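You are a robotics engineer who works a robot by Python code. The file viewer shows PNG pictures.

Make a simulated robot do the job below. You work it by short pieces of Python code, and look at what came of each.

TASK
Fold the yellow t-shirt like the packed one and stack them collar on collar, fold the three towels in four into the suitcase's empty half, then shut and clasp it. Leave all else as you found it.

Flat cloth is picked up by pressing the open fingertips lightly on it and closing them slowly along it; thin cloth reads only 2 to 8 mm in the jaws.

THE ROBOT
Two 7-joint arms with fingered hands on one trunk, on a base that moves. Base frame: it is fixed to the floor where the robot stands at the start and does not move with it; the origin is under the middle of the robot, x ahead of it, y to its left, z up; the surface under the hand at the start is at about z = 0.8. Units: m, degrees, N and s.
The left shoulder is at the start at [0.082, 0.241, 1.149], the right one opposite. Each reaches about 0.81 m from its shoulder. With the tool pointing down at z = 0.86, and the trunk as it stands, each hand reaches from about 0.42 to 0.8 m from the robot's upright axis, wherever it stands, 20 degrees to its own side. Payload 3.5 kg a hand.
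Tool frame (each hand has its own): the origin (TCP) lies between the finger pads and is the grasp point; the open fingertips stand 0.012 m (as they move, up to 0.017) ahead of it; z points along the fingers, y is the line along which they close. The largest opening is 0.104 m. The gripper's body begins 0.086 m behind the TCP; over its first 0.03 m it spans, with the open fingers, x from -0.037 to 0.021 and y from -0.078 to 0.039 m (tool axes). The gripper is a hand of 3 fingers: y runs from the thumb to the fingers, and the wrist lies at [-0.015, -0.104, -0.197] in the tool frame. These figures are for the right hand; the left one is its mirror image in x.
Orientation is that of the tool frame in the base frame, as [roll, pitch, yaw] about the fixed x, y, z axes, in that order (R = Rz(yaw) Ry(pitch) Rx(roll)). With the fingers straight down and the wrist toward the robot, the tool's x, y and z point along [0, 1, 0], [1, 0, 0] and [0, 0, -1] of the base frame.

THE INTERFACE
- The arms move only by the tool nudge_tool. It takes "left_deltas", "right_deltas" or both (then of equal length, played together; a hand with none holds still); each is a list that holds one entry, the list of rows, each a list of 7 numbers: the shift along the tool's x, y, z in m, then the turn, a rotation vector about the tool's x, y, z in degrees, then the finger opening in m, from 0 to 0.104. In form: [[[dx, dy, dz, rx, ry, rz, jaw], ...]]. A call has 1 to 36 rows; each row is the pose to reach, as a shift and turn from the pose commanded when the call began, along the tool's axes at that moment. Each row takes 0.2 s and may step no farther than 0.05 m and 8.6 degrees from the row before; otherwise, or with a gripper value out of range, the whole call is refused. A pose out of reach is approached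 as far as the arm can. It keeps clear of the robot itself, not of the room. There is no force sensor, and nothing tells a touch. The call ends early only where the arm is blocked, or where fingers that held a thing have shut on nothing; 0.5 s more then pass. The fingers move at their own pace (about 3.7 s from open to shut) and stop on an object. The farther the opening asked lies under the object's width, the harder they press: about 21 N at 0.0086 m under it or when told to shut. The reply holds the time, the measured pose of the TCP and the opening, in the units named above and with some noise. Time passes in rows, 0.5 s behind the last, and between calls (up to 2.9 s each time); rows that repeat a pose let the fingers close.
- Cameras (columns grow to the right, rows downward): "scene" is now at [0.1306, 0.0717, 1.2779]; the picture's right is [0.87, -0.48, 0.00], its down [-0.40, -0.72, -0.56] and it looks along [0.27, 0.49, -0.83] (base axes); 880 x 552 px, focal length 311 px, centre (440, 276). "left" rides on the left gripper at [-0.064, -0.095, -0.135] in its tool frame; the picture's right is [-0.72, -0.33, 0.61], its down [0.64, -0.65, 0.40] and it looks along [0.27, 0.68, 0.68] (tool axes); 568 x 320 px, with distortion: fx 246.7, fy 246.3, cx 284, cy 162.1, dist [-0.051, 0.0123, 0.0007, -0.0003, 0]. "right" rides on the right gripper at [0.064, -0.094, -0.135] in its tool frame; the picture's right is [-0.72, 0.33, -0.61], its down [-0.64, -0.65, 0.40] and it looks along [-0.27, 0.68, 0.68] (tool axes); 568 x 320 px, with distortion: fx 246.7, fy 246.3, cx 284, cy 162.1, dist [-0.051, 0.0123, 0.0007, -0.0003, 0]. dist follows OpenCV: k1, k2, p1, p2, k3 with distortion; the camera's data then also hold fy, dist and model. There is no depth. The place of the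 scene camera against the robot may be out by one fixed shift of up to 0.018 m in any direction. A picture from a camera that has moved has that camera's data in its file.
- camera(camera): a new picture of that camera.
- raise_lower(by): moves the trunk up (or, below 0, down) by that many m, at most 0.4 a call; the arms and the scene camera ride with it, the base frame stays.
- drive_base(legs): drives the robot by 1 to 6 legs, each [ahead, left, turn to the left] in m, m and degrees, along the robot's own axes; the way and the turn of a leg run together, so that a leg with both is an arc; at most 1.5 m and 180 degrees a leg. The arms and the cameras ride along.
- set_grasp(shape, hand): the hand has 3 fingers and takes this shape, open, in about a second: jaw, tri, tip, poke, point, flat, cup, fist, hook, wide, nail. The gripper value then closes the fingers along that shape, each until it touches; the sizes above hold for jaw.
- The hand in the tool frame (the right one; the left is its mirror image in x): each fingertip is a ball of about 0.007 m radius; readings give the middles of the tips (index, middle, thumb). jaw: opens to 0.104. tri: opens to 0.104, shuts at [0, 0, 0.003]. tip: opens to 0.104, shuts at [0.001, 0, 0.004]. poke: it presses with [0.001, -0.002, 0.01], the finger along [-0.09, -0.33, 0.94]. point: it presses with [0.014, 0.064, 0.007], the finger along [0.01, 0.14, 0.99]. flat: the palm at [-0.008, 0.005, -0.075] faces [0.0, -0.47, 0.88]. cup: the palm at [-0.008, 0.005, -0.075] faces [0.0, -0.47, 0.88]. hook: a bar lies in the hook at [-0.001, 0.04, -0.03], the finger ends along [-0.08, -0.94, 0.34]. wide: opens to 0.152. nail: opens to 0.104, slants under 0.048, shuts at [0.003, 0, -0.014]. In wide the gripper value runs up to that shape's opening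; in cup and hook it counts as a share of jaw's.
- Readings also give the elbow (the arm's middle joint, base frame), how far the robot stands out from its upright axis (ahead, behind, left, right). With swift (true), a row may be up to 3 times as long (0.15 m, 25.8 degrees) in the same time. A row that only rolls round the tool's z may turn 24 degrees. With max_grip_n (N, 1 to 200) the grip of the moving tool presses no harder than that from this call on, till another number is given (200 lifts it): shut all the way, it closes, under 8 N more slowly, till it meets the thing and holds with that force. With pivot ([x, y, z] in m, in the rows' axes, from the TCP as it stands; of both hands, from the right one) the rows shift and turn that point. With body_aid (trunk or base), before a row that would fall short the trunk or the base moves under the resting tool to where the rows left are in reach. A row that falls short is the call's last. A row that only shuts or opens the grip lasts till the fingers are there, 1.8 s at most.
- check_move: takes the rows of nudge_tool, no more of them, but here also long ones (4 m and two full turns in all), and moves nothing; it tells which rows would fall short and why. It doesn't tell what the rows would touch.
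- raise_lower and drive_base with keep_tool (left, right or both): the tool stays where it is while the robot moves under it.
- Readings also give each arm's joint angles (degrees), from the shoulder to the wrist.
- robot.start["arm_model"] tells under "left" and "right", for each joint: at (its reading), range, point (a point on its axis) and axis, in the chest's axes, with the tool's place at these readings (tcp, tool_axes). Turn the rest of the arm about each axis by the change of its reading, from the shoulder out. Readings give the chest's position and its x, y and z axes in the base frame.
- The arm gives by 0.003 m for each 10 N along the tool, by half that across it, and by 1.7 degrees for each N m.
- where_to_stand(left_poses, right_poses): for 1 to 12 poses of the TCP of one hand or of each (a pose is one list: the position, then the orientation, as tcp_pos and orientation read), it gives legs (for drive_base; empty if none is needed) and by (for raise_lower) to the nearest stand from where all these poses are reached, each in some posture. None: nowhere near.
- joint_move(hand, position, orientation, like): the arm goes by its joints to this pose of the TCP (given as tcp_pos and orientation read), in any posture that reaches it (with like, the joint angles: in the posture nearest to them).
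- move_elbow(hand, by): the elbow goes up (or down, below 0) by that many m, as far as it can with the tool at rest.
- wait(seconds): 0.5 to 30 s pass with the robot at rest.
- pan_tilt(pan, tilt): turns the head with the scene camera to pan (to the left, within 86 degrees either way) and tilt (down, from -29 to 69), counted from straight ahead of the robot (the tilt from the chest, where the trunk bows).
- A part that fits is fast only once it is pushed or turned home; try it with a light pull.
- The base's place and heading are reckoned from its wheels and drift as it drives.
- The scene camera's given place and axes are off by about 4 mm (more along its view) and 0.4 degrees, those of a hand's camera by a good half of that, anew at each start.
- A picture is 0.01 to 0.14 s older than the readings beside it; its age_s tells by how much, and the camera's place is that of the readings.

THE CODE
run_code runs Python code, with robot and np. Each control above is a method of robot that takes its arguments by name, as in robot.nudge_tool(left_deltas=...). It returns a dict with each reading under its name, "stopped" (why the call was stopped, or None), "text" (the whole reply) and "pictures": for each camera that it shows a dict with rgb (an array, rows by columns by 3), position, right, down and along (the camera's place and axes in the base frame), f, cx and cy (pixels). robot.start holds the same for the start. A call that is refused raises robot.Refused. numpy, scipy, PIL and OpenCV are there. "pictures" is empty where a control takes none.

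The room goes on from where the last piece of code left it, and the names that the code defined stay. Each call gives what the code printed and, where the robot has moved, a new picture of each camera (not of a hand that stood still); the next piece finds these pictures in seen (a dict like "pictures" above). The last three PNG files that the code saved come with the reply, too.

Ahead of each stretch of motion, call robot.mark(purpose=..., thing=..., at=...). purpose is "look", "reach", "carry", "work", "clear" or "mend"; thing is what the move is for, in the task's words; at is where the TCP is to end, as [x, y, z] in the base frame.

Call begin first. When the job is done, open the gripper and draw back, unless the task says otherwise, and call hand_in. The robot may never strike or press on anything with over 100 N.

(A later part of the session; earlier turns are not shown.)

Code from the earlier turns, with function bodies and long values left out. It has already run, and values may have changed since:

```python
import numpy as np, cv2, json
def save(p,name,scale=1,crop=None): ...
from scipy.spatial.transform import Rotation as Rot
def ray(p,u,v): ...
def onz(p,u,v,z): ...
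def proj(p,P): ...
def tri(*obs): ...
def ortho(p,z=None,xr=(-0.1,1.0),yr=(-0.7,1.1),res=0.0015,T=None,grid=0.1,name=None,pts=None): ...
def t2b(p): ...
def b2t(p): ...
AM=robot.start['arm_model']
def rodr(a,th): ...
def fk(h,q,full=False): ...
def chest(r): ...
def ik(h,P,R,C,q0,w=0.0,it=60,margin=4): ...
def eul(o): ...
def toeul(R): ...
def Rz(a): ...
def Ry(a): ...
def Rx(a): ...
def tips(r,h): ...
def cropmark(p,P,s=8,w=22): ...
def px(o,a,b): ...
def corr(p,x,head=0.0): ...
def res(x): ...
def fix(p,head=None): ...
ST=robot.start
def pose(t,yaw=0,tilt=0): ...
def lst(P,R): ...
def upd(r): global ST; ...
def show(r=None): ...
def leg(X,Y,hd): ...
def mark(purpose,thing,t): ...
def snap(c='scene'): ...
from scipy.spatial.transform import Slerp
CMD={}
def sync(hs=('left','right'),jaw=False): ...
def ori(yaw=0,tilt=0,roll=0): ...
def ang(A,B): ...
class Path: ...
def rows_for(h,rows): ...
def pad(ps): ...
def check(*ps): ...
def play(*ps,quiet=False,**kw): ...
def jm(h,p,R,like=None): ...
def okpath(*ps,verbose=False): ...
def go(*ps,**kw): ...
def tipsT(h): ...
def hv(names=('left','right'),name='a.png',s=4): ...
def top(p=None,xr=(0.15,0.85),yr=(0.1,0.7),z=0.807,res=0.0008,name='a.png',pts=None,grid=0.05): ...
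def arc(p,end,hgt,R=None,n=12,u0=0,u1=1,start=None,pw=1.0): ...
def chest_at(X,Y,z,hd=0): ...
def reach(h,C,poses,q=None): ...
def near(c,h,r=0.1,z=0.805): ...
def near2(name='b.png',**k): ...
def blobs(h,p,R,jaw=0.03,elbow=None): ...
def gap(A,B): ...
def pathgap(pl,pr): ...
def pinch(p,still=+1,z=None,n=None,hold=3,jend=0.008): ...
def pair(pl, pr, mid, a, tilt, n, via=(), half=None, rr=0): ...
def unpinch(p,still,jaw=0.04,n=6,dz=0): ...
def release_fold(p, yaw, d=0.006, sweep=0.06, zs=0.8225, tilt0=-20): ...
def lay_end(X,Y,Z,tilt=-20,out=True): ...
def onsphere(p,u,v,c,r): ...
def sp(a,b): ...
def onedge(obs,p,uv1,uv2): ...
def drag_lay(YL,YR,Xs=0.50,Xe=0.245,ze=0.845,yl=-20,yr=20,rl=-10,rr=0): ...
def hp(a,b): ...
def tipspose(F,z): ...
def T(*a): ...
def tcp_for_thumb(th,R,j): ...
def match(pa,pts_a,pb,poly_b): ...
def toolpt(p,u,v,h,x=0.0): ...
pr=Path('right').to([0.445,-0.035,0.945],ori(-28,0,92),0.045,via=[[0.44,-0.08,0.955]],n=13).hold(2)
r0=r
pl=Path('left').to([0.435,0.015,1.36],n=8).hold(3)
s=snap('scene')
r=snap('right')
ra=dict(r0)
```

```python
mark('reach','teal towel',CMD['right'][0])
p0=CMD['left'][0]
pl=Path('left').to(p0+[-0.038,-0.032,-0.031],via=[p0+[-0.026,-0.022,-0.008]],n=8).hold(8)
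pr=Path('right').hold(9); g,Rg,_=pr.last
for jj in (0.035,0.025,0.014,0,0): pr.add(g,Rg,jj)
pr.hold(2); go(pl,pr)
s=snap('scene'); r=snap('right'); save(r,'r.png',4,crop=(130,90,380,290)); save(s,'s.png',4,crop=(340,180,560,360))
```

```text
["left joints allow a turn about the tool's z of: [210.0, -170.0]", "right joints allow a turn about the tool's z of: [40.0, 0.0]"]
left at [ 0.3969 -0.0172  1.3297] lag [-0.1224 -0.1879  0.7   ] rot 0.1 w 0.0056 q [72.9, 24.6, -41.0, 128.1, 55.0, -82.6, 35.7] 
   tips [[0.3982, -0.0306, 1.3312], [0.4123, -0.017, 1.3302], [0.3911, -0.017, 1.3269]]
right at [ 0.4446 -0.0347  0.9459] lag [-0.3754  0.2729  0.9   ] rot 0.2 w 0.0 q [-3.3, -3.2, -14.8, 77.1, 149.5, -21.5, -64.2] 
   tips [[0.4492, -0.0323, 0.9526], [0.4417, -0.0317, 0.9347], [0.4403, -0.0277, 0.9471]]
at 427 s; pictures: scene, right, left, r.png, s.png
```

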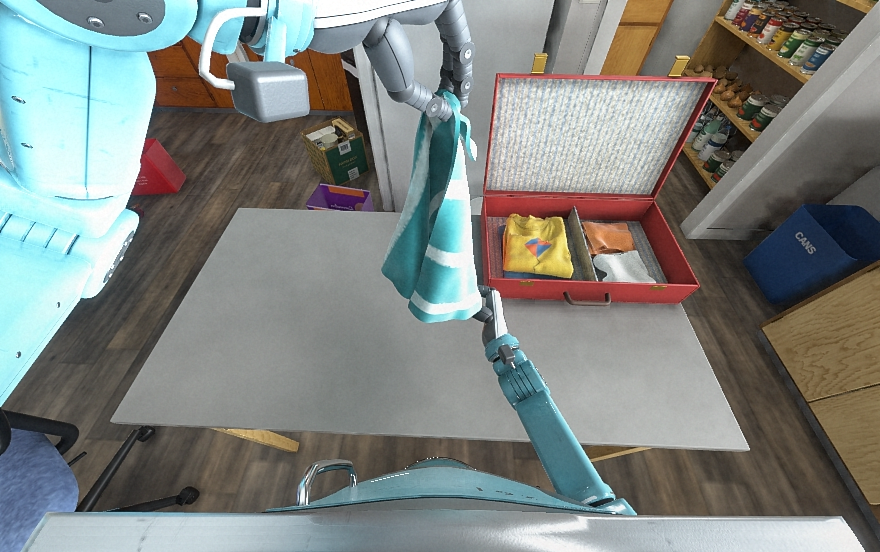

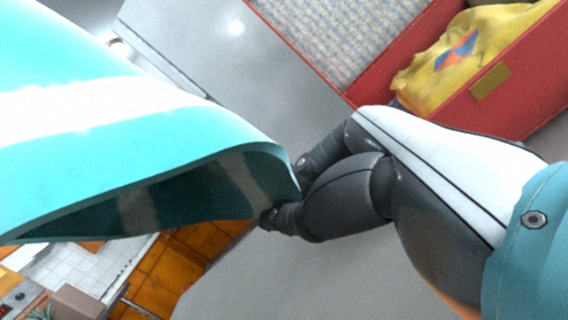

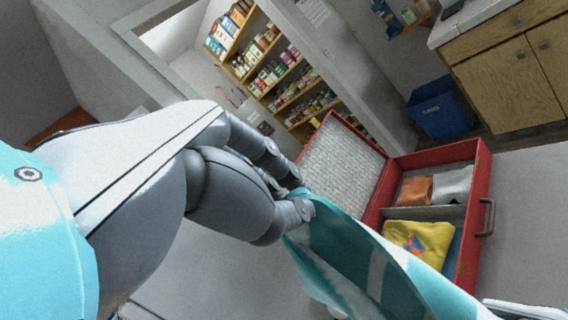

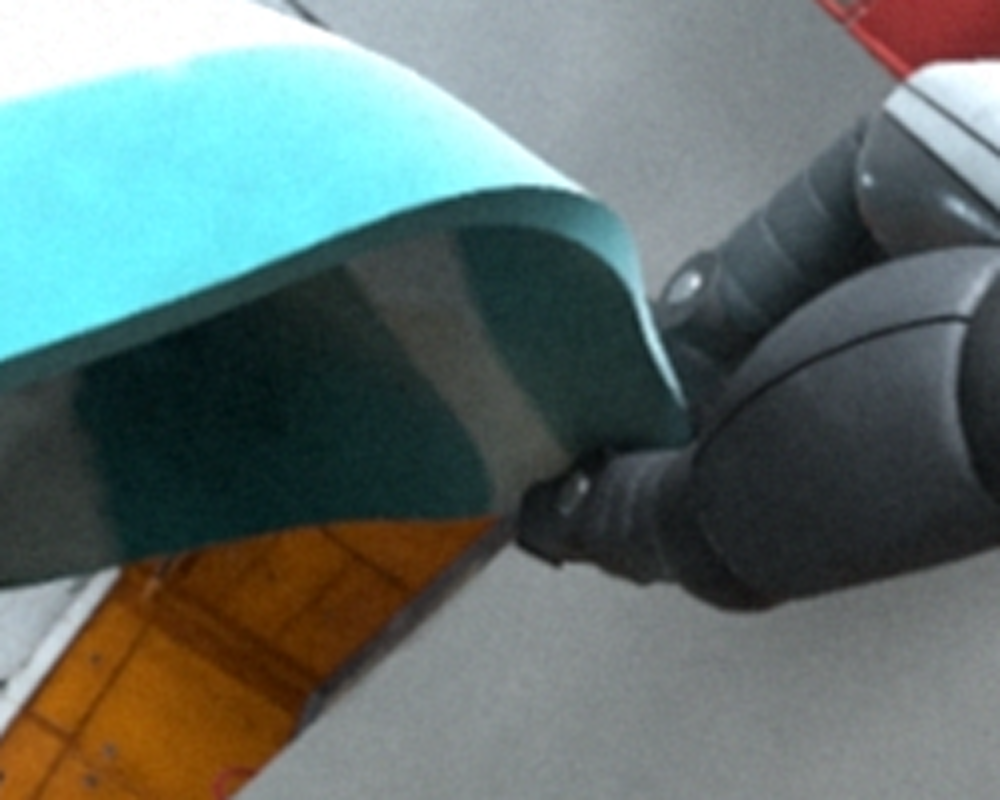

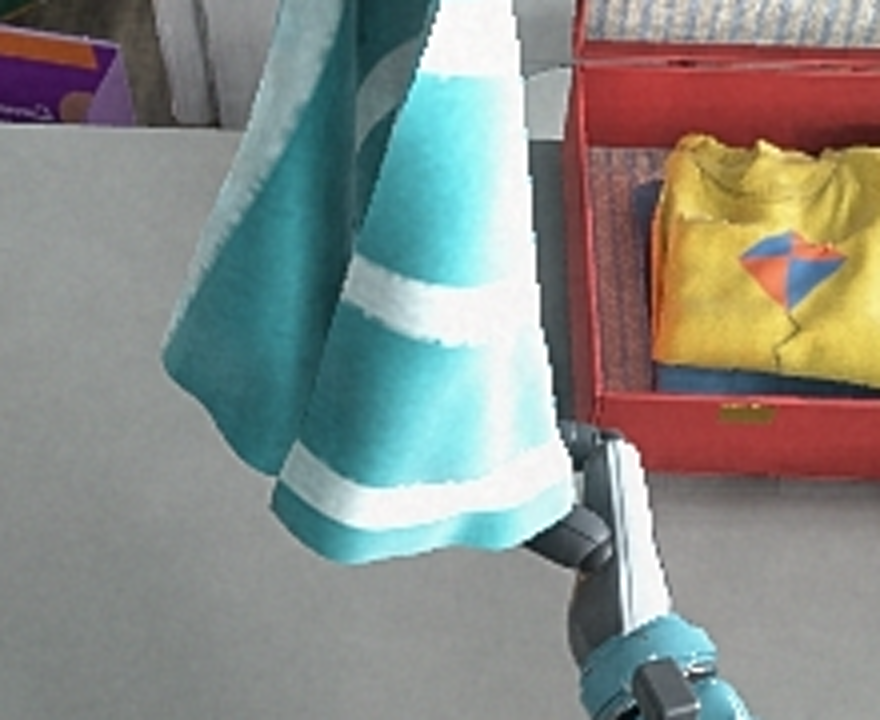

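```python
mark('work','teal towel',[0.47,-0.07,1.28])
n=20
pl=Path('left'); pr=Path('right')
pL0,RL0,_=pl.last; pR0,RR0,_=pr.last
pL1=np.array([0.47,0.11,0.985]); pR1=np.array([0.47,-0.07,1.285])
pl.to(pL1,ori(-20,10,-45),via=[[0.43,0.12,1.27],[0.46,0.21,1.13]],n=n)
pr.to(pR1,ori(15,30,5),via=[[0.455,-0.085,1.02],[0.465,-0.11,1.16]],n=n)
print([k for k in vars(pl)])
rows=[v for v in vars(pl).values() if isinstance(v,list)][0]; rowsr=[v for v in vars(pr).values() if isinstance(v,list)][0]
print([round(float(np.linalg.norm(a[0]-b[0])),3) for a,b in zip(rows,rowsr)])
print(pathgap(pl,pr), okpath(pl,pr))
```

```text
['h', 'rows', 'start']
[0.378, 0.368, 0.357, 0.345, 0.334, 0.323, 0.313, 0.305, 0.302, 0.305, 0.312, 0.32, 0.324, 0.326, 0.328, 0.33, 0.333, 0.338, 0.344, 0.35]
20 rows: right hand would fall short: row 13, 14, 15, 16, 17, 18, 19, 20 (row 13: joint 3, 5 at its end (1 is at the shoulder); short by 0.008 m and 2.0 degrees; another posture of the arm reaches the last pose; with body_aid the robot looks for a place from which the rows are in reach)
(0.273, 8) False
at 427 s; pictures: scene
```

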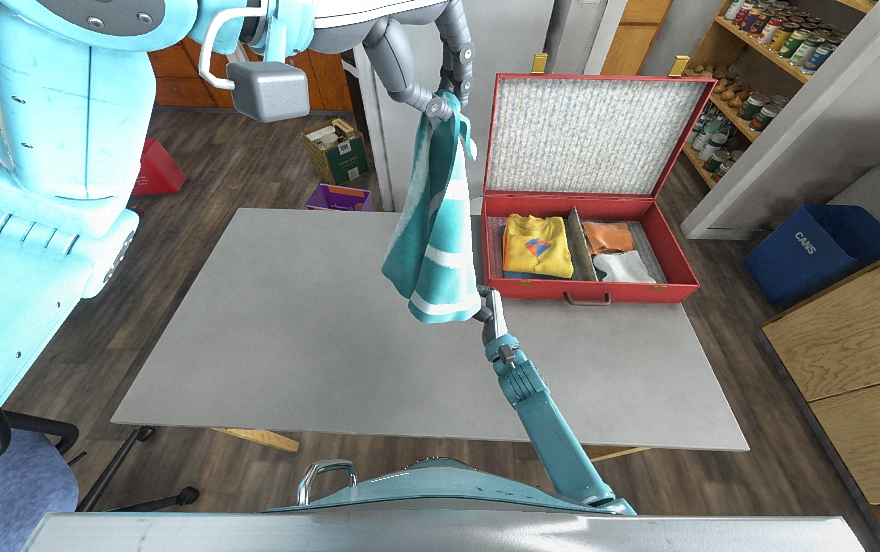

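```python
def swing(Rm,pm,n1,n2):
    pl=Path('left').to(pL1,ori(-20,10,-45),via=[[0.43,0.10,1.28],[0.46,0.20,1.14]],n=n1+n2)
    pr=Path('right').to(pm,Rm,n=n1,ease=False).to(pR1,ori(15,30,5),via=[[0.47,-0.10,1.16]],n=n2,ease=False)
    return pl,pr
for Rm,pm in [(ori(15,0,60),[0.47,-0.08,0.99]),(ori(5,0,50),[0.47,-0.06,1.0]),(ori(20,0,68),[0.47,-0.08,0.96])]:
    pl,pr=swing(Rm,pm,8,13)
    print(max(float(np.linalg.norm(a[0]-b[0])) for a,b in zip(pl.rows,pr.rows)),pathgap(pl,pr),okpath(pl,pr))
```

```text
21 rows: right hand would fall short: row 16, 17, 18, 19, 20, 21 (row 16: joint 3, 5 at its end (1 is at the shoulder); short by 0.024 m and 5.0 degrees; another posture of the arm reaches the last pose; with body_aid the robot looks for a place from which the rows are in reach)
0.38039070106161593 (0.264, 14) False
21 rows: right hand would fall short: row 14, 15, 16, 17, 18, 19, 20, 21 (row 14: joint 3, 5 at its end (1 is at the shoulder); short by 0.024 m and 5.0 degrees; another posture of the arm reaches the last pose; with body_aid the robot looks for a place from which the rows are in reach)
0.37892194380714167 (0.249, 7) False
0.3840941210534407 (0.261, 14) True
at 428 s; pictures: scene
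```

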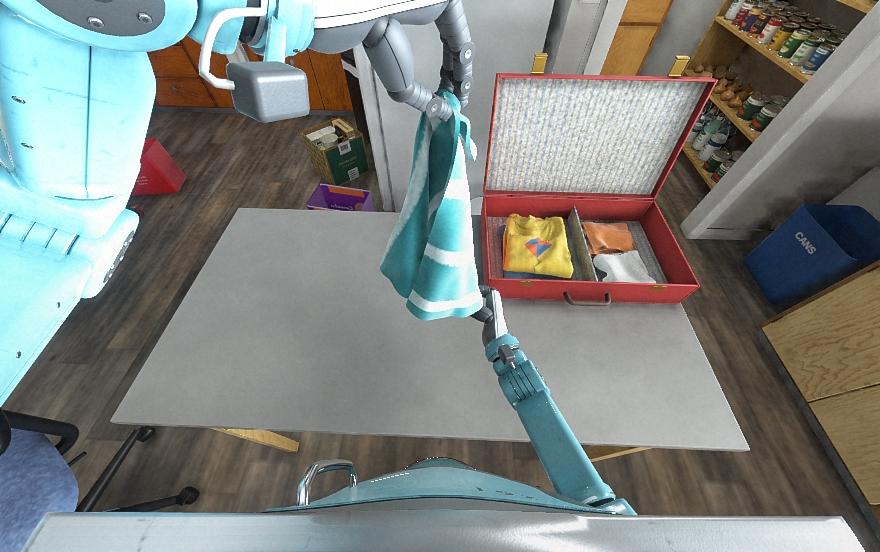

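```python
pl,pr=swing(ori(20,0,68),[0.47,-0.08,0.96],8,13)
go(pl,pr)
s=snap('scene'); save(s,'s.png',3,crop=(250,40,560,380))
```

```text
["left joints allow a turn about the tool's z of: [70.0, -160.0]", "right joints allow a turn about the tool's z of: [100.0, -230.0]"]
left at [0.4696 0.1095 0.9855] lag [-0.3734 -0.47    0.5   ] rot 0.3 w 0.005 q [23.3, 31.6, -25.8, 86.8, 85.4, -48.5, -5.9] 
   tips [[0.4759, 0.0984, 0.9902], [0.4819, 0.1109, 0.9771], [0.4626, 0.108, 0.9865]]
right at [ 0.4696 -0.0713  1.2851] lag [-0.4429 -1.345   0.1   ] rot 0.3 w 0.0 q [86.3, 37.4, -69.2, 128.5, 34.1, -80.5, 72.6] 
   tips [[0.4747, -0.0619, 1.2844], [0.4687, -0.0829, 1.282], [0.4688, -0.0701, 1.2821]]
at 433 s; pictures: scene, right, left, s.png
```

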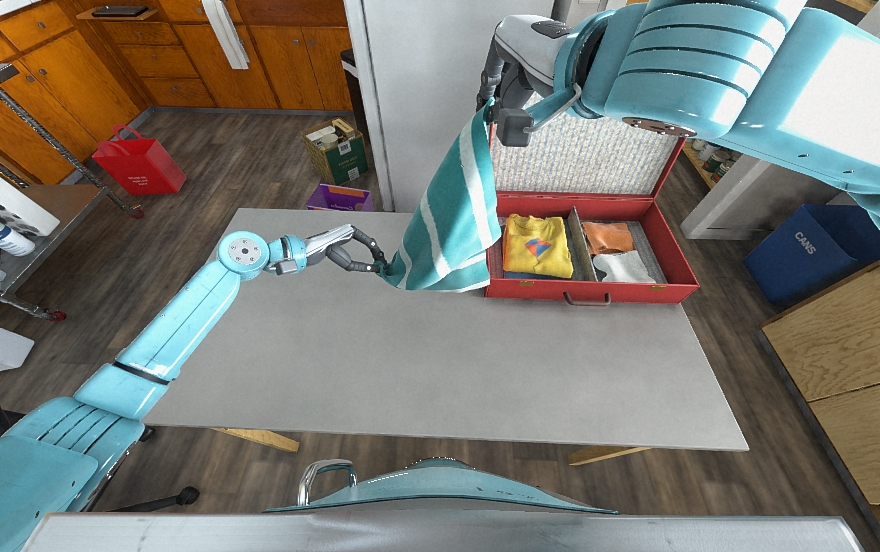

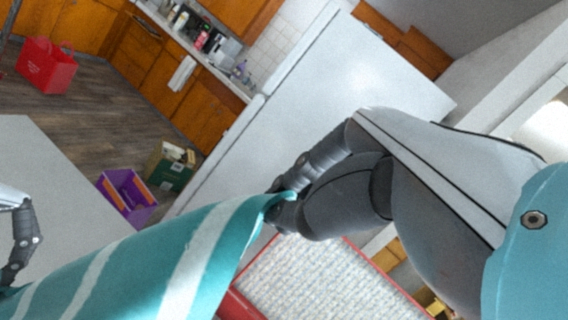

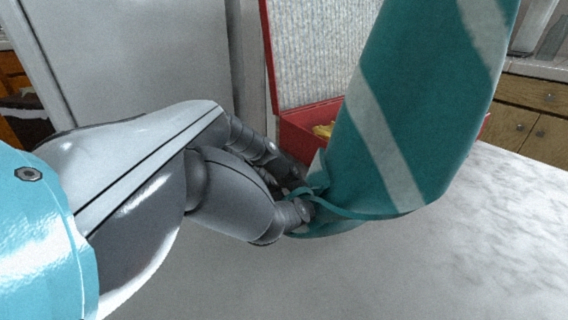

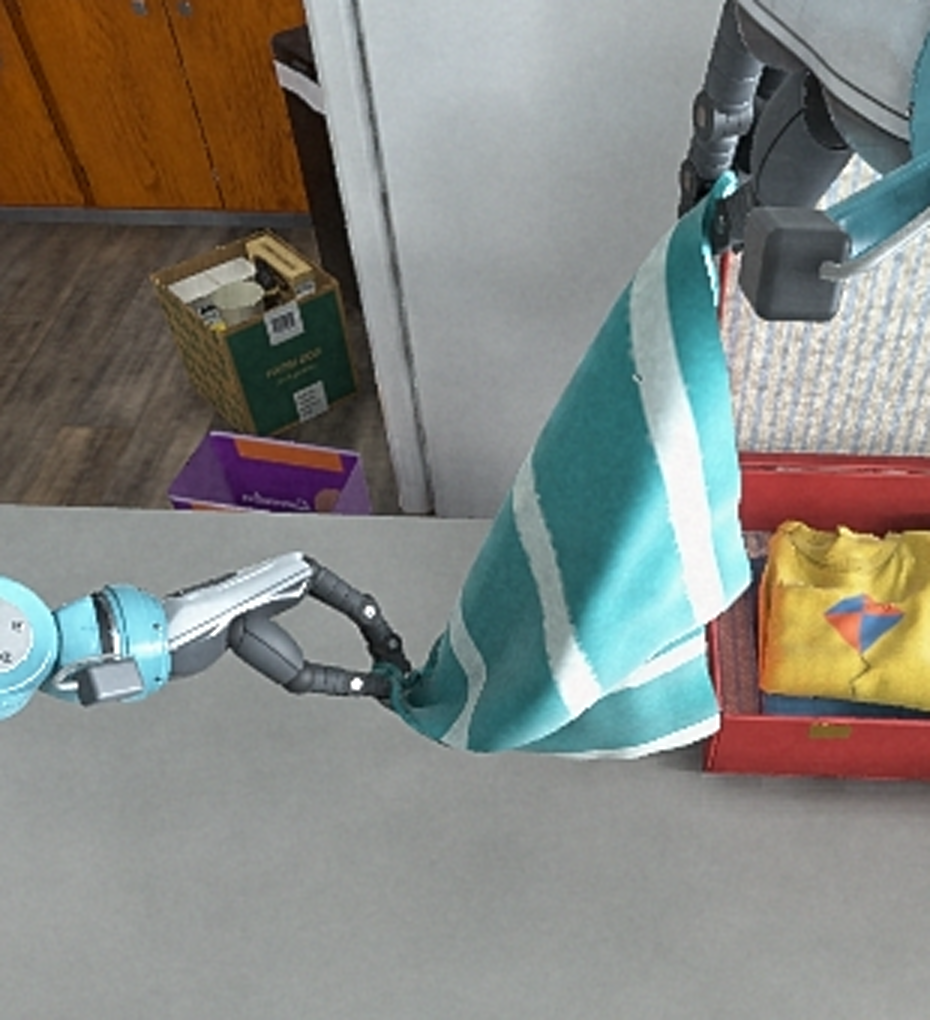

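```python
mark('clear','teal towel',[0.46,0.20,1.02])
pl=Path('left').hold(2,0.035).to([0.46,0.20,1.02],ori(-5,0,-70),0.045,n=8).hold(2)
pr=Path('right').hold(2).to([0.47,-0.01,1.29],ori(0,30,5),n=8).hold(2)
go(pl,pr)
s=snap('scene'); l=snap('left'); save(s,'s.png',3,crop=(250,40,560,380)); save(l,'l.png',2); save(snap('right'),'r.png',2)
```

```text
["left joints allow a turn about the tool's z of: [60.0, -140.0]", "right joints allow a turn about the tool's z of: [80.0, -240.0]"]
left at [0.4598 0.2001 1.02  ] lag [-0.2458  0.0621  0.    ] rot 0.1 w 0.0434 q [14.1, 35.9, -10.2, 81.7, 108.2, -54.3, -2.2] 
   tips [[0.4898, 0.1917, 1.0242], [0.4889, 0.1974, 1.0088], [0.4294, 0.2004, 1.0192]]
right at [ 0.4696 -0.0114  1.2906] lag [-0.4017 -1.3509  0.6   ] rot 0.3 w 0.0 q [91.3, 16.2, -74.9, 118.8, 26.8, -103.0, 85.3] 
   tips [[0.4769, -0.0035, 1.2899], [0.4659, -0.0223, 1.2875], [0.4685, -0.0105, 1.2873]]
at 437 s; pictures: scene, right, left, s.png, l.png, r.png
```

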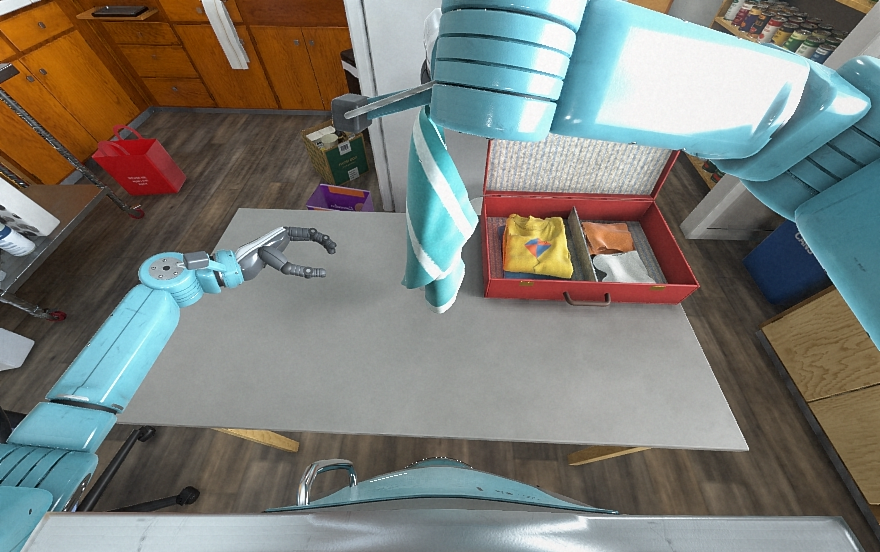

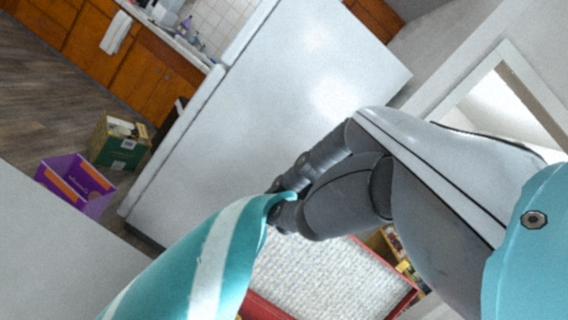

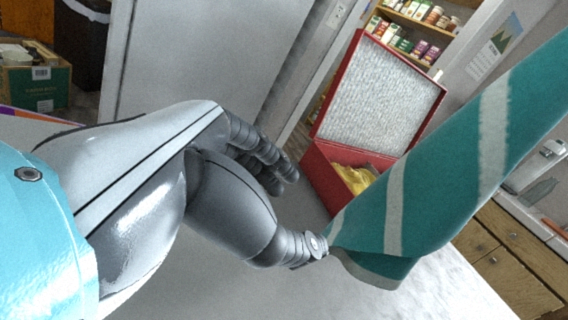

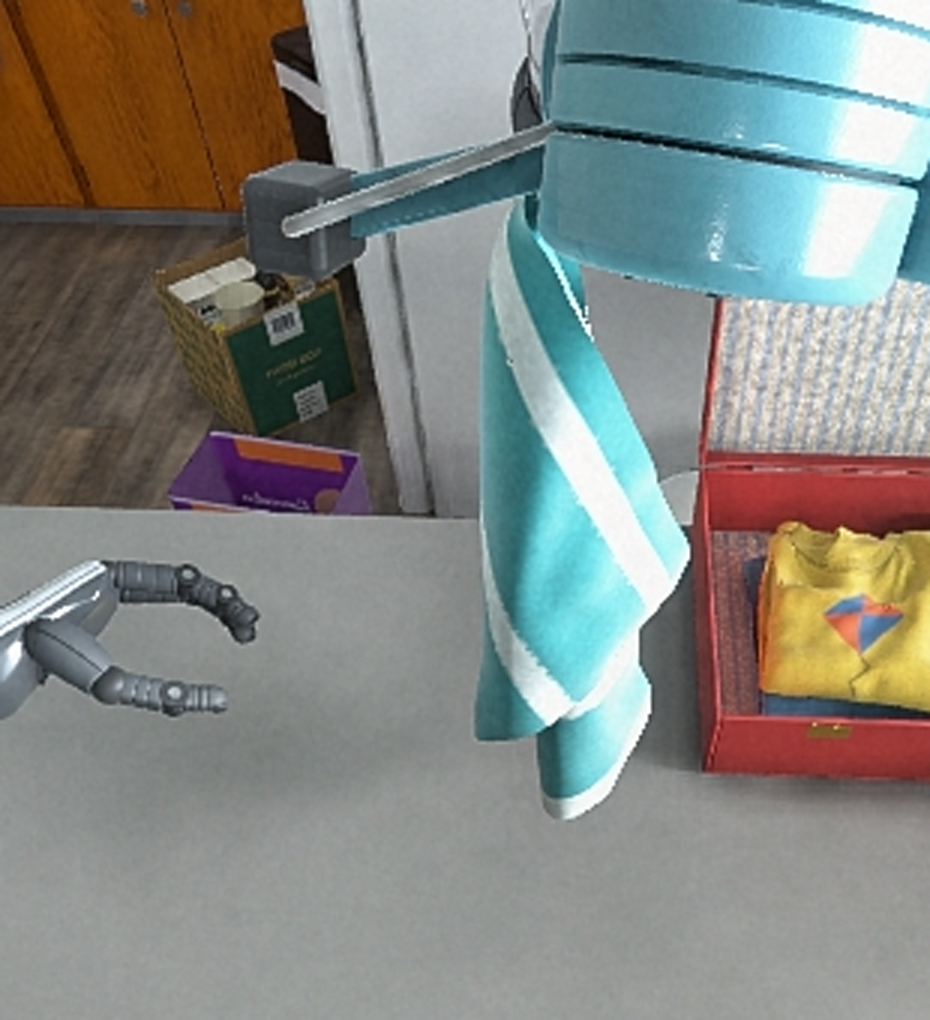

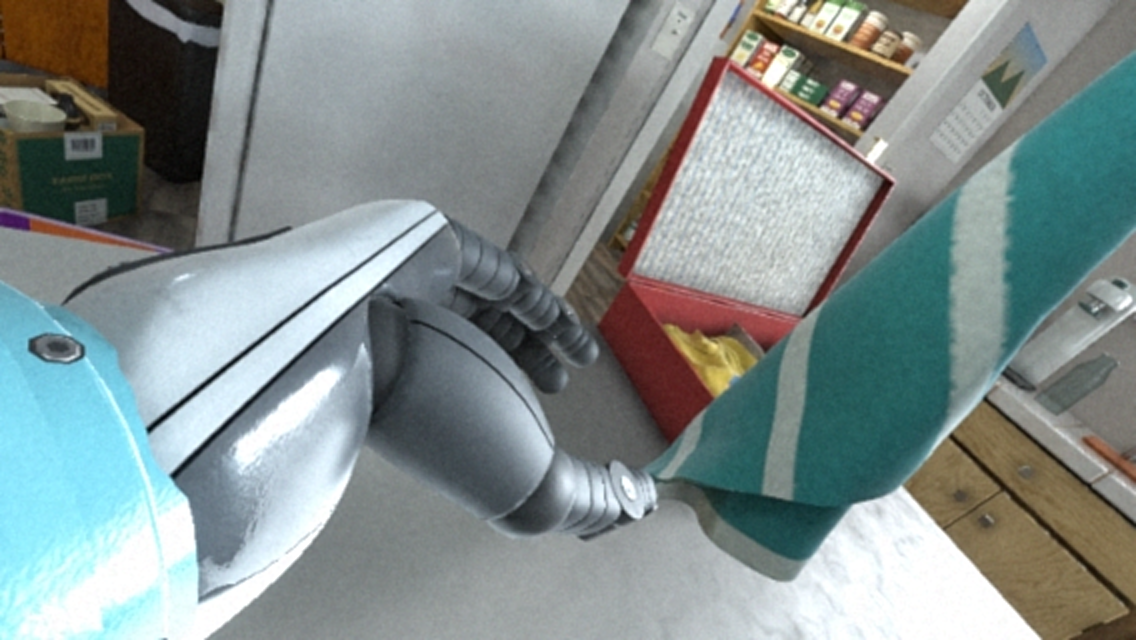

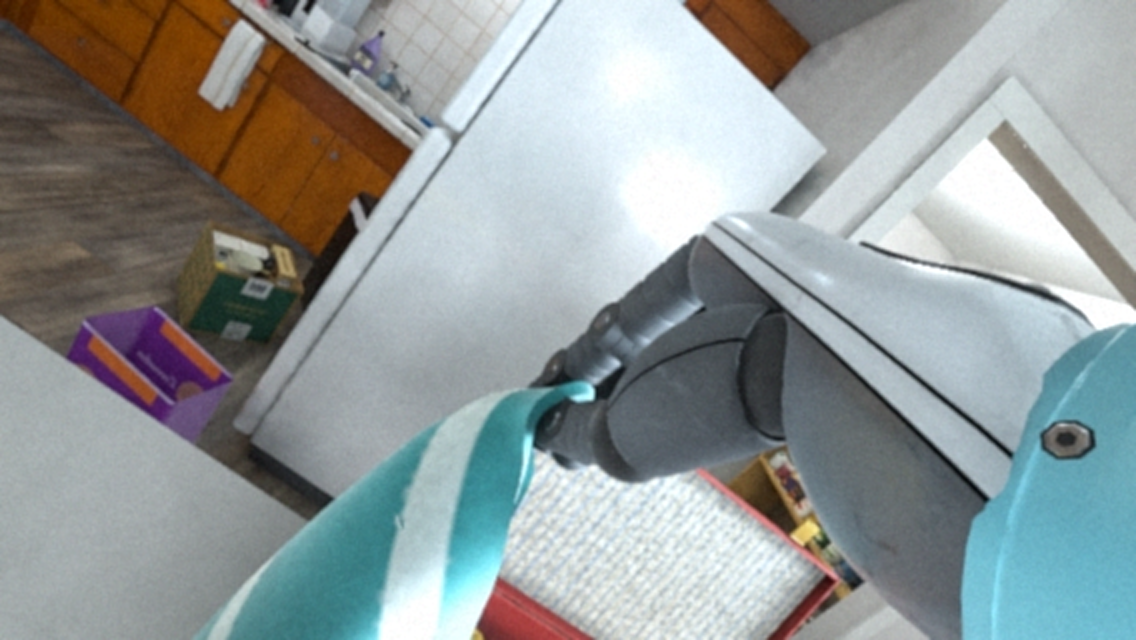

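```python
print(np.array(AM['right']['range']).round(0).tolist())
C_=chest(ST)
def trace(h,keys,n=8,C=None,q=None,w=0.3):
    C=C or chest(ST); q=ST[h+'_joint angles'] if q is None else q; p0,R0,_=CMD[h]
    for p,R in keys:
        sl=Slerp([0,1],Rot.from_matrix([R0,R]))
        for u in np.linspace(0,1,n+1)[1:]: q,e,el=ik(h,t2b(p0+(np.array(p)-p0)*u),sl(u).as_matrix(),C,q,w=w)
        print(h,p,q.round(0),'err %.3f'%e,b2t(el).round(2)); p0=np.array(p,float); R0=R
    return q
for p,yw,tl in [([0.40,0.0,1.27],135,25),([0.36,0.02,1.27],140,30),([0.36,0.02,1.27],150,35),([0.33,0.0,1.27],150,20),([0.33,0.0,1.27],160,10)]:
    print(yw,tl); trace('right',[([0.42,0,1.28],ori(75,28,0)),(p,ori(yw,tl,0))])
print('B',T((s,480,222),(l,475,215)))
for z in (1.0,1.03,1.06): q=b2t(onz(s,480,222,z)); print(q.round(3),np.linalg.norm(q-CMD['right'][0]))
```

```text
[[-66.0, 170.0], [-23.0, 147.0], [-147.0, 147.0], [2.0, 144.0], [-164.0, 164.0], [-115.0, 115.0], [-172.0, 172.0]]
135 25
right [0.42, 0, 1.28] [ 75.  34. -55. 109.  90. -54.  -6.] err 0.000 [ 0.27 -0.4   1.28]
right [0.4, 0.0, 1.27] [  85.    7.  -56.   55.  128. -104.  -73.] err 0.000 [ 0.32 -0.27  1.32]
140 30
right [0.42, 0, 1.28] [ 75.  34. -55. 109.  90. -54.  -6.] err 0.000 [ 0.27 -0.4   1.28]
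right [0.36, 0.02, 1.27] [  80.    6.  -54.   62.  131. -102.  -69.] err 0.000 [ 0.32 -0.26  1.29]
150 35
right [0.42, 0, 1.28] [ 75.  34. -55. 109.  90. -54.  -6.] err 0.000 [ 0.27 -0.4   1.28]
right [0.36, 0.02, 1.27] [  86.   -0.  -64.   46.  143. -111.  -82.] err 0.000 [ 0.32 -0.23  1.32]
150 20
right [0.42, 0, 1.28] [ 75.  34. -55. 109.  90. -54.  -6.] err 0.000 [ 0.27 -0.4   1.28]
right [0.33, 0.0, 1.27] [  87.    9.  -63.   71.  135. -104.  -72.] err 0.000 [ 0.32 -0.28  1.32]
160 10
right [0.42, 0, 1.28] [ 75.  34. -55. 109.  90. -54.  -6.] err 0.000 [ 0.27 -0.4   1.28]
right [0.33, 0.0, 1.27] [  96.    5.  -72.   69.  136. -107.  -81.] err 0.000 [ 0.32 -0.26  1.36]
B (array([ 0.4534, -0.0777,  1.0677]), ([0.038256731216032805, 0.03825673121603277],))
[ 0.576 -0.097  1.   ] 0.32062184515772907
[ 0.545 -0.092  1.03 ] 0.2827568219985765
[ 0.515 -0.086  1.06 ] 0.24653273019193733
at 437 s; pictures: none, as the robot has not moved
```

```python
mark('work','teal towel',[0.41,-0.01,1.28])
pr=Path('right').to([0.41,-0.01,1.28],ori(122,28,0),n=20).hold(3)
pl=Path('left').to([0.42,0.21,1.03],ori(-5,0,-72),n=12).hold(11)
print(pathgap(pl,pr)); go(pl,pr)
s=snap('scene'); l=snap('left'); save(s,'s.png',3,crop=(250,40,560,380)); save(l,'l.png',2)
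```

```text
(0.303, 19)
["left joints allow a turn about the tool's z of: [80.0, -160.0]", "right joints allow a turn about the tool's z of: [230.0, -40.0]"]
left at [0.4194 0.2098 1.0301] lag [-0.5737 -0.2381  0.1   ] rot 0.1 w 0.0434 q [4.4, 39.0, -4.8, 90.9, 111.4, -53.6, -0.7] 
   tips [[0.4495, 0.2016, 1.0344], [0.4486, 0.2068, 1.0189], [0.389, 0.21, 1.0295]]
right at [ 0.4097 -0.0114  1.2807] lag [-0.343 -1.441  0.7  ] rot 0.3 w 0.0 q [84.5, 17.0, -59.4, 66.4, 133.3, -89.7, -65.4] 
   tips [[0.3997, -0.0093, 1.2797], [0.4204, -0.0088, 1.2776], [0.41, -0.0114, 1.2781]]
at 442 s; pictures: scene, right, left, s.png, l.png
```

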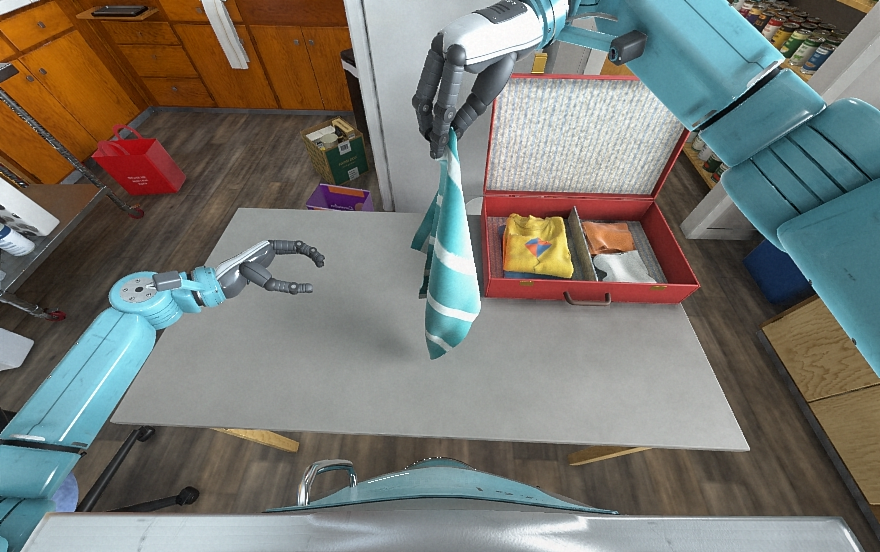

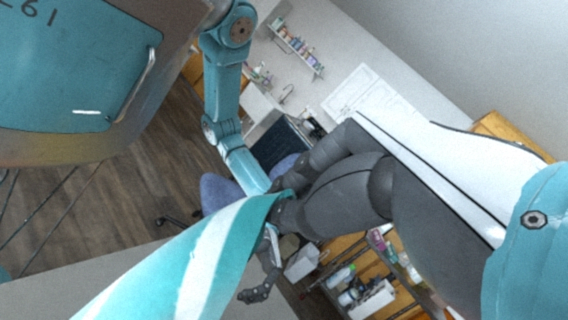

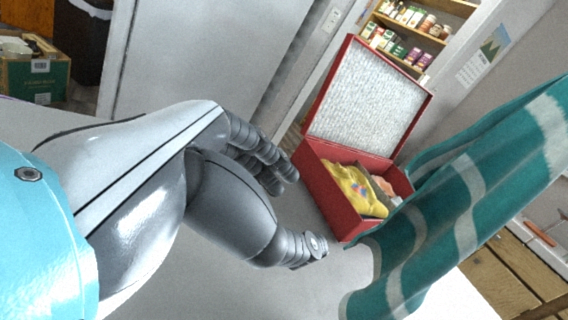

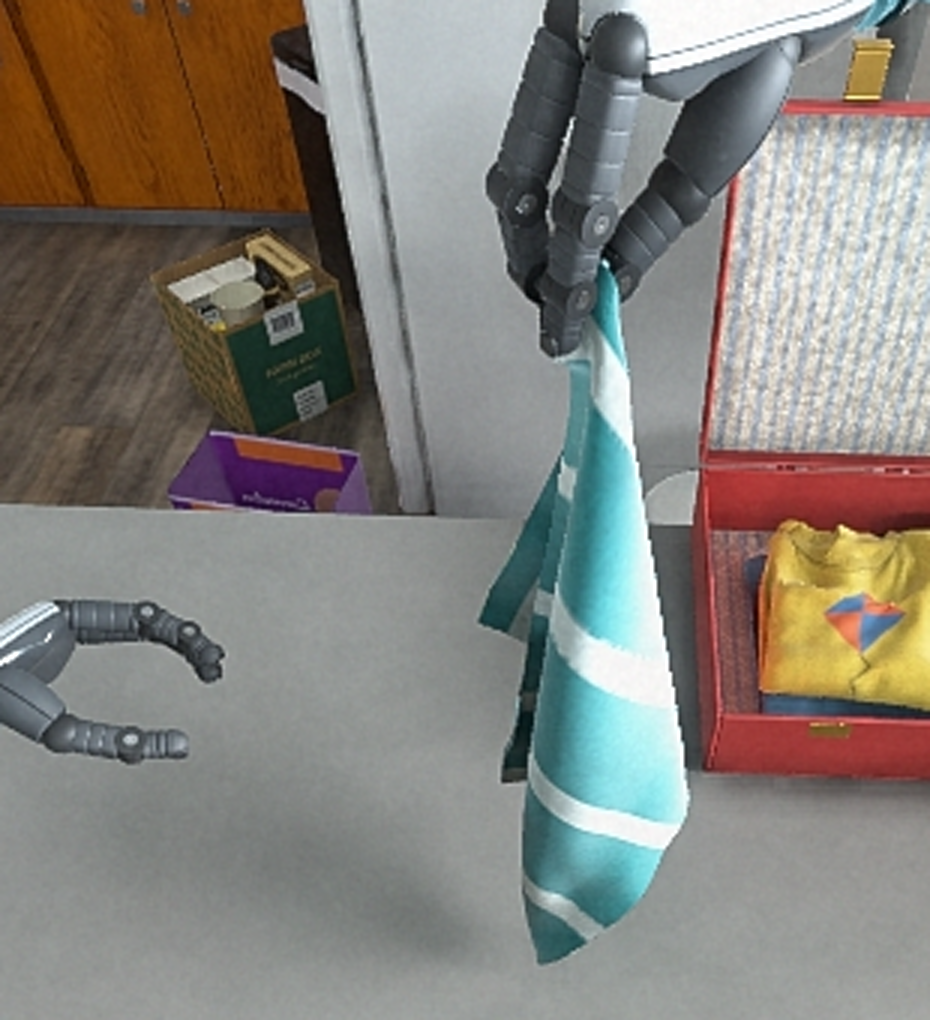

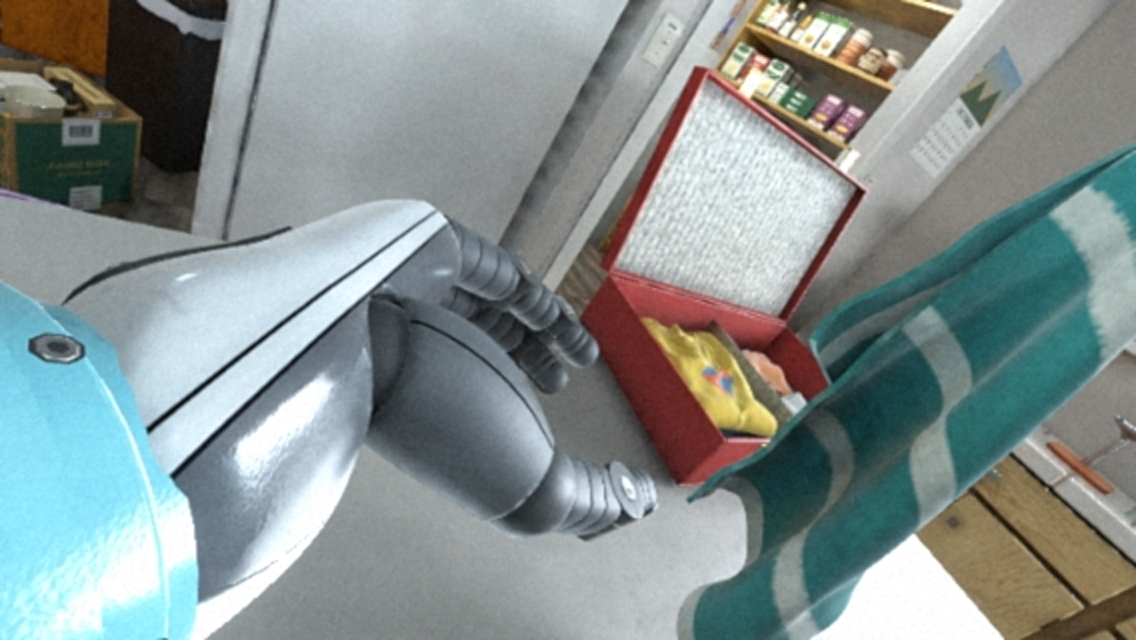

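```python
g=b2t(ST['right_tcp_pos'])
B=T((s,410,247.3),(l,405,170)); print('B',B,np.linalg.norm(B[0]-g))
D=T((s,417.3,300),(l,345.5,250)); print('D',D,np.linalg.norm(D[0]-g))
print('upper',match(l,[(412,160),(425,149),(450,139),(480,121)],s,[(410,247),(414,236),(425,213),(437,192)]))
print('lower',match(l,[(408,177),(413,186)],s,[(410,247),(418,251),(426,253)]))
save(l,'l.png',6,crop=(330,100,500,280)); save(s,'s.png',8,crop=(385,190,465,320))
```

```text
B (array([0.4515, 0.0403, 1.062 ]), ([0.0012643057156845132, 0.0012643057156843857],)) 0.22859933353218
D (array([0.4309, 0.0343, 0.9237]), ([0.00378080450483528, 0.0037808045048352136],)) 0.3605447282755842
upper [(array([0.457, 0.034, 1.075]), 0.0), (array([0.458, 0.028, 1.093]), 0.0), (array([0.449, 0.021, 1.117]), 0.0), (array([0.444, 0.01 , 1.149]), 0.0)]
lower [(array([0.448, 0.03 , 1.057]), 0.0), (array([0.444, 0.012, 1.05 ]), 0.0022)]
at 442 s; pictures: l.png, s.png
```

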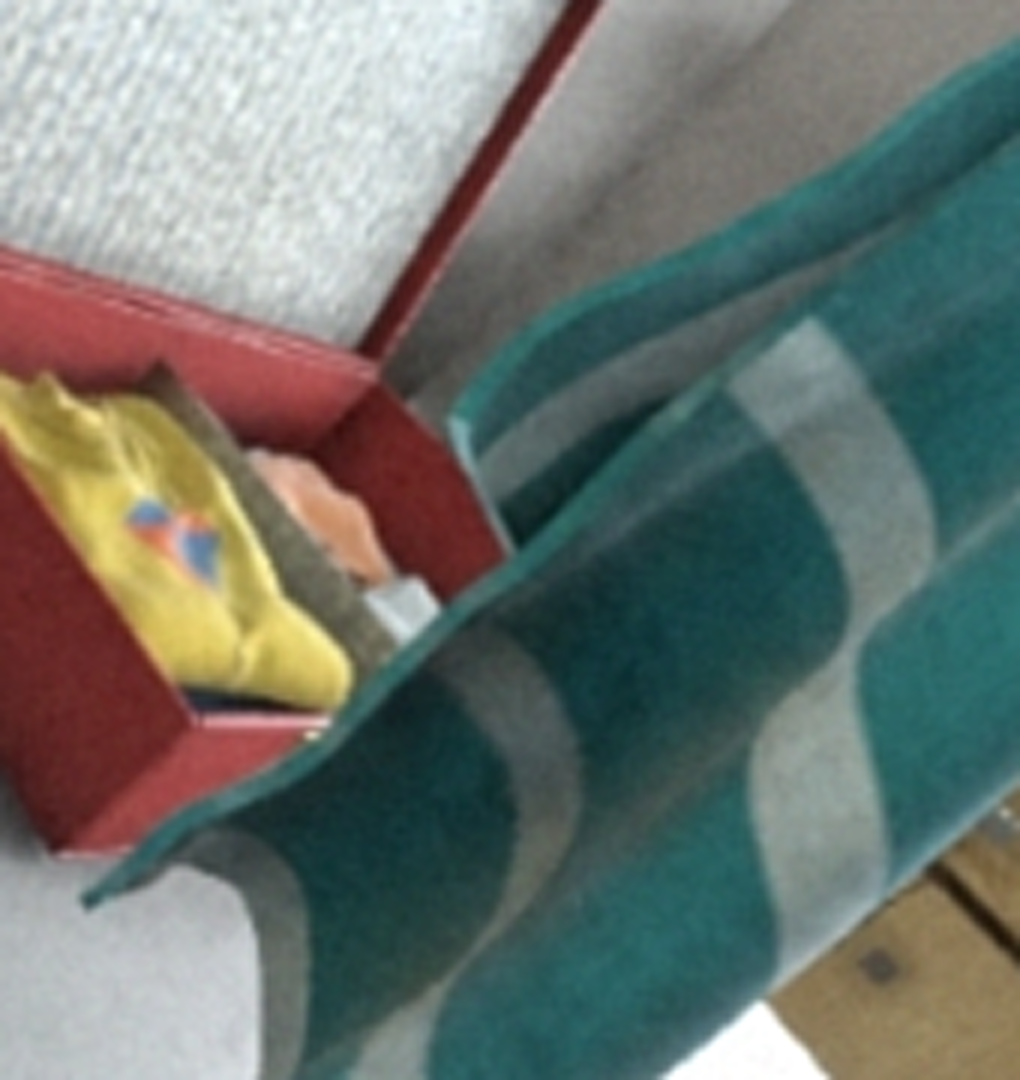

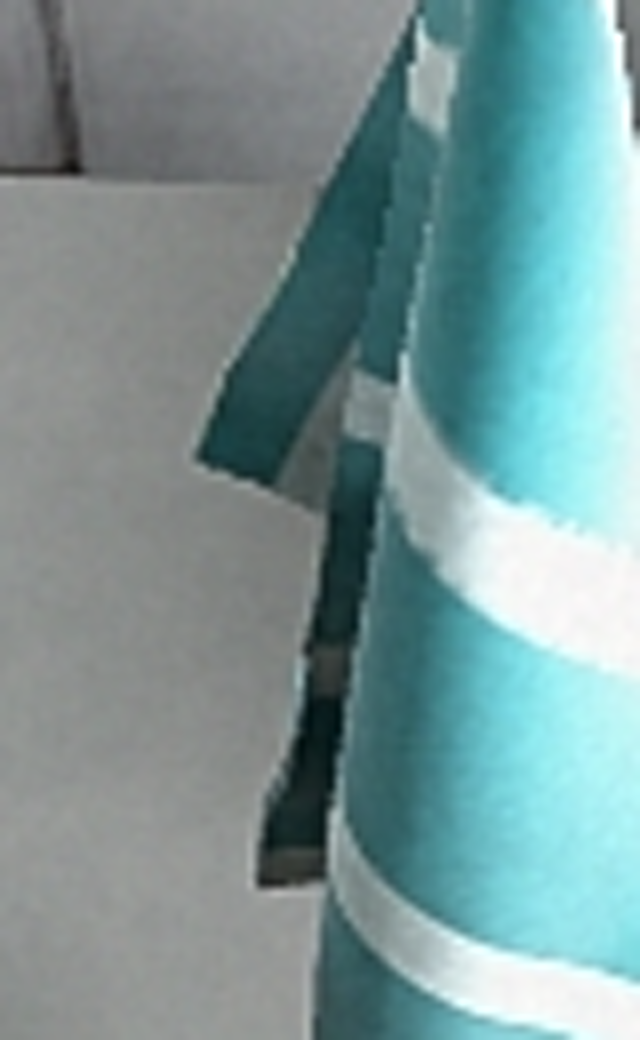

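```python
print(T((s,436.3,194.4),(l,465,153)),T((s,436,203),(l,452,163)),T((s,428.3,237),(l,410,203)),T((s,428,243.5),(l,402,209)))
print(match(l,[(465,153),(452,163),(430,183),(410,203),(385,222)],s,[(438,170),(436,195),(432,220),(428,240),(423,270),(417,300)]))
```

```text
(array([ 0.4558, -0.0104,  1.1355]), ([0.02899185676096036, 0.028991856760960152],)) (array([ 0.4573, -0.0089,  1.1173]), ([0.028736140277520146, 0.028736140277520465],)) (array([0.4506, 0.0086, 1.0482]), ([0.02659967297705121, 0.026599672977051035],)) (array([0.4502, 0.0099, 1.0341]), ([0.02477716295830789, 0.024777162958307973],))
[(array([0.432, 0.005, 1.115]), 0.0), (array([0.432, 0.008, 1.098]), 0.0001), (array([0.431, 0.012, 1.066]), 0.0002), (array([0.428, 0.017, 1.033]), 0.0002), (array([0.43 , 0.023, 0.994]), 0.0003)]
at 442 s; pictures: none, as the robot has not moved
```

```python
Rg=ori(-10,0,-72); th=np.array([0.4395,0.020,1.072])
mark('reach','teal towel',tcp_for_thumb(th,Rg,0.0))
pl=Path('left').to(tcp_for_thumb([0.438,0.075,1.08],Rg,0.034),Rg,0.034,n=8); go(pl)
s=snap('scene'); l=snap('left'); save(l,'l.png',4,crop=(250,90,480,300)); save(s,'s.png',6,crop=(340,180,480,320))
```

```text
["left joints allow a turn about the tool's z of: [90.0, -150.0]"]
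left at [0.4623 0.0723 1.0811] lag [-0.2031 -0.782   0.3275] rot 0.3 w 0.0333 q [22.2, 31.8, -23.6, 95.7, 93.7, -45.3, 20.6] 
   tips [[0.4856, 0.0623, 1.0856], [0.4875, 0.0676, 1.0682], [0.438, 0.0741, 1.0804]]
at 445 s; pictures: scene, left, l.png, s.png
```

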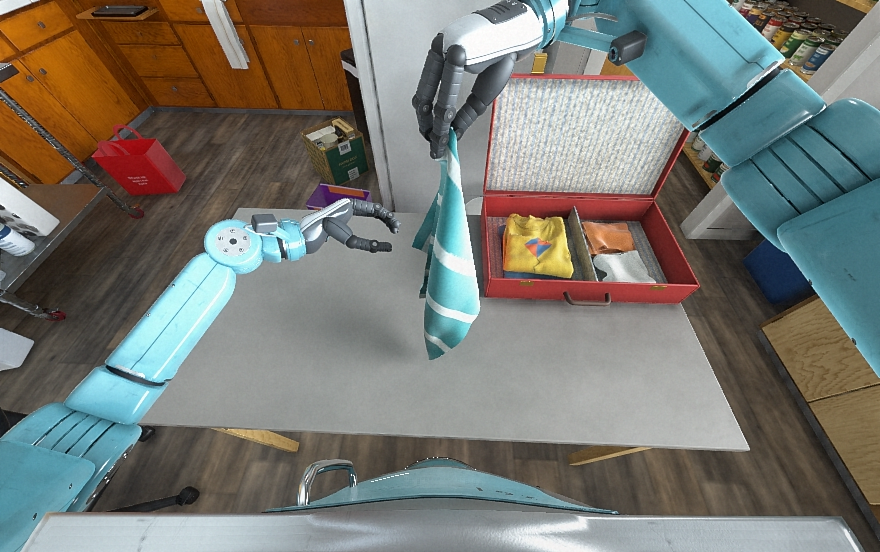

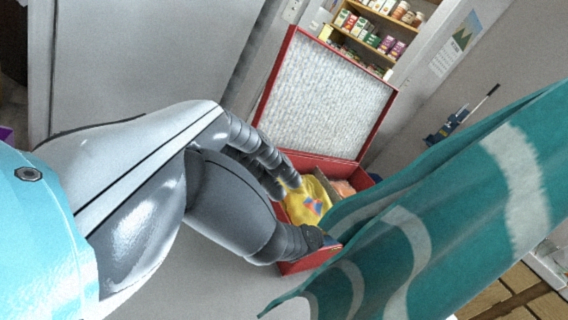

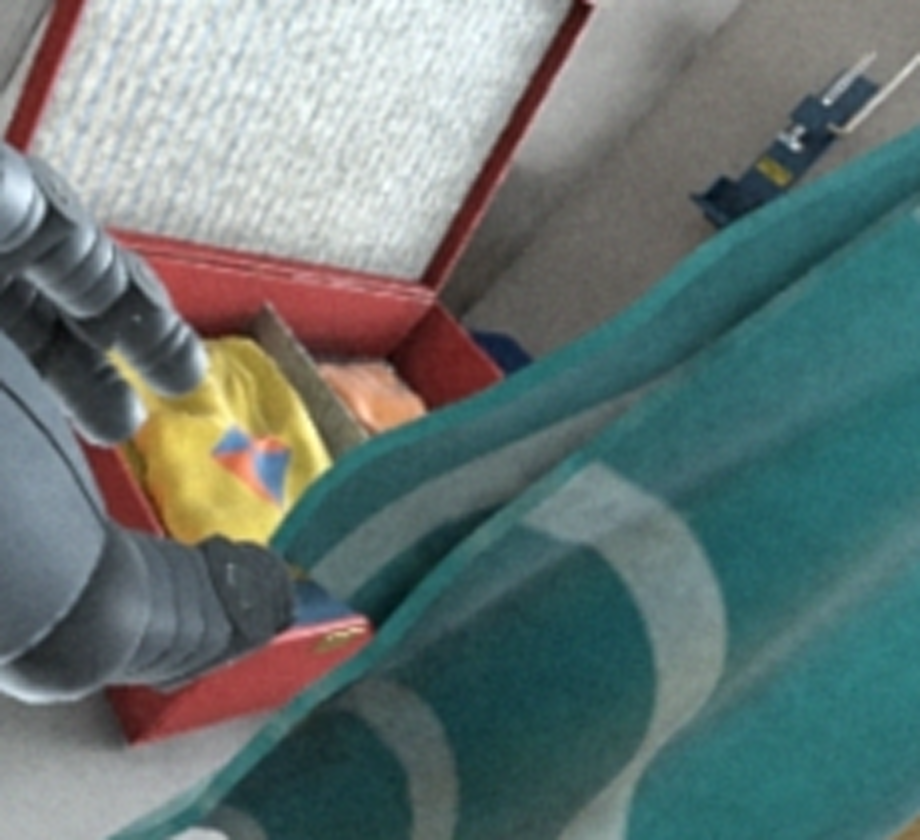

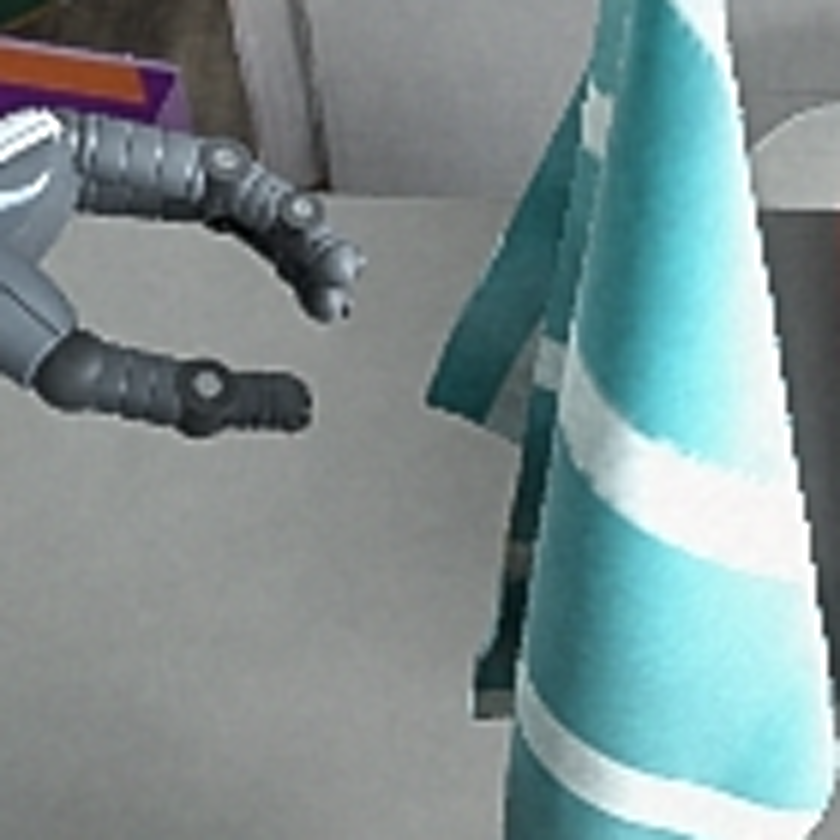

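```python
th=np.array([0.4405,0.018,1.073])
pl=Path('left').to(tcp_for_thumb(th,Rg,0.034),Rg,0.034,n=6)
for jj,e,dx in ((0.026,0.026,0),(0.018,0.018,0.001),(0.012,0.012,0.002),(0,0.006,0.003),(0,0.003,0.003)): pl.add(tcp_for_thumb(th+[dx,0,0],Rg,e),Rg,jj)
pl.hold(2); go(pl)
s=snap('scene'); l=snap('left'); save(l,'l.png',4,crop=(220,90,450,300)); save(s,'s.png',6,crop=(340,180,480,320))
```

```text
["left joints allow a turn about the tool's z of: [90.0, -160.0]"]
left at [0.453  0.0187 1.0738] lag [ 0.2653 -0.1283  0.0275] rot 0.4 w 0.0 q [22.5, 27.2, -29.0, 98.0, 84.2, -40.6, 27.4] 
   tips [[0.4565, 0.011, 1.0784], [0.4557, 0.0171, 1.0621], [0.4416, 0.0158, 1.0734]]
at 448 s; pictures: scene, left, l.png, s.png
```

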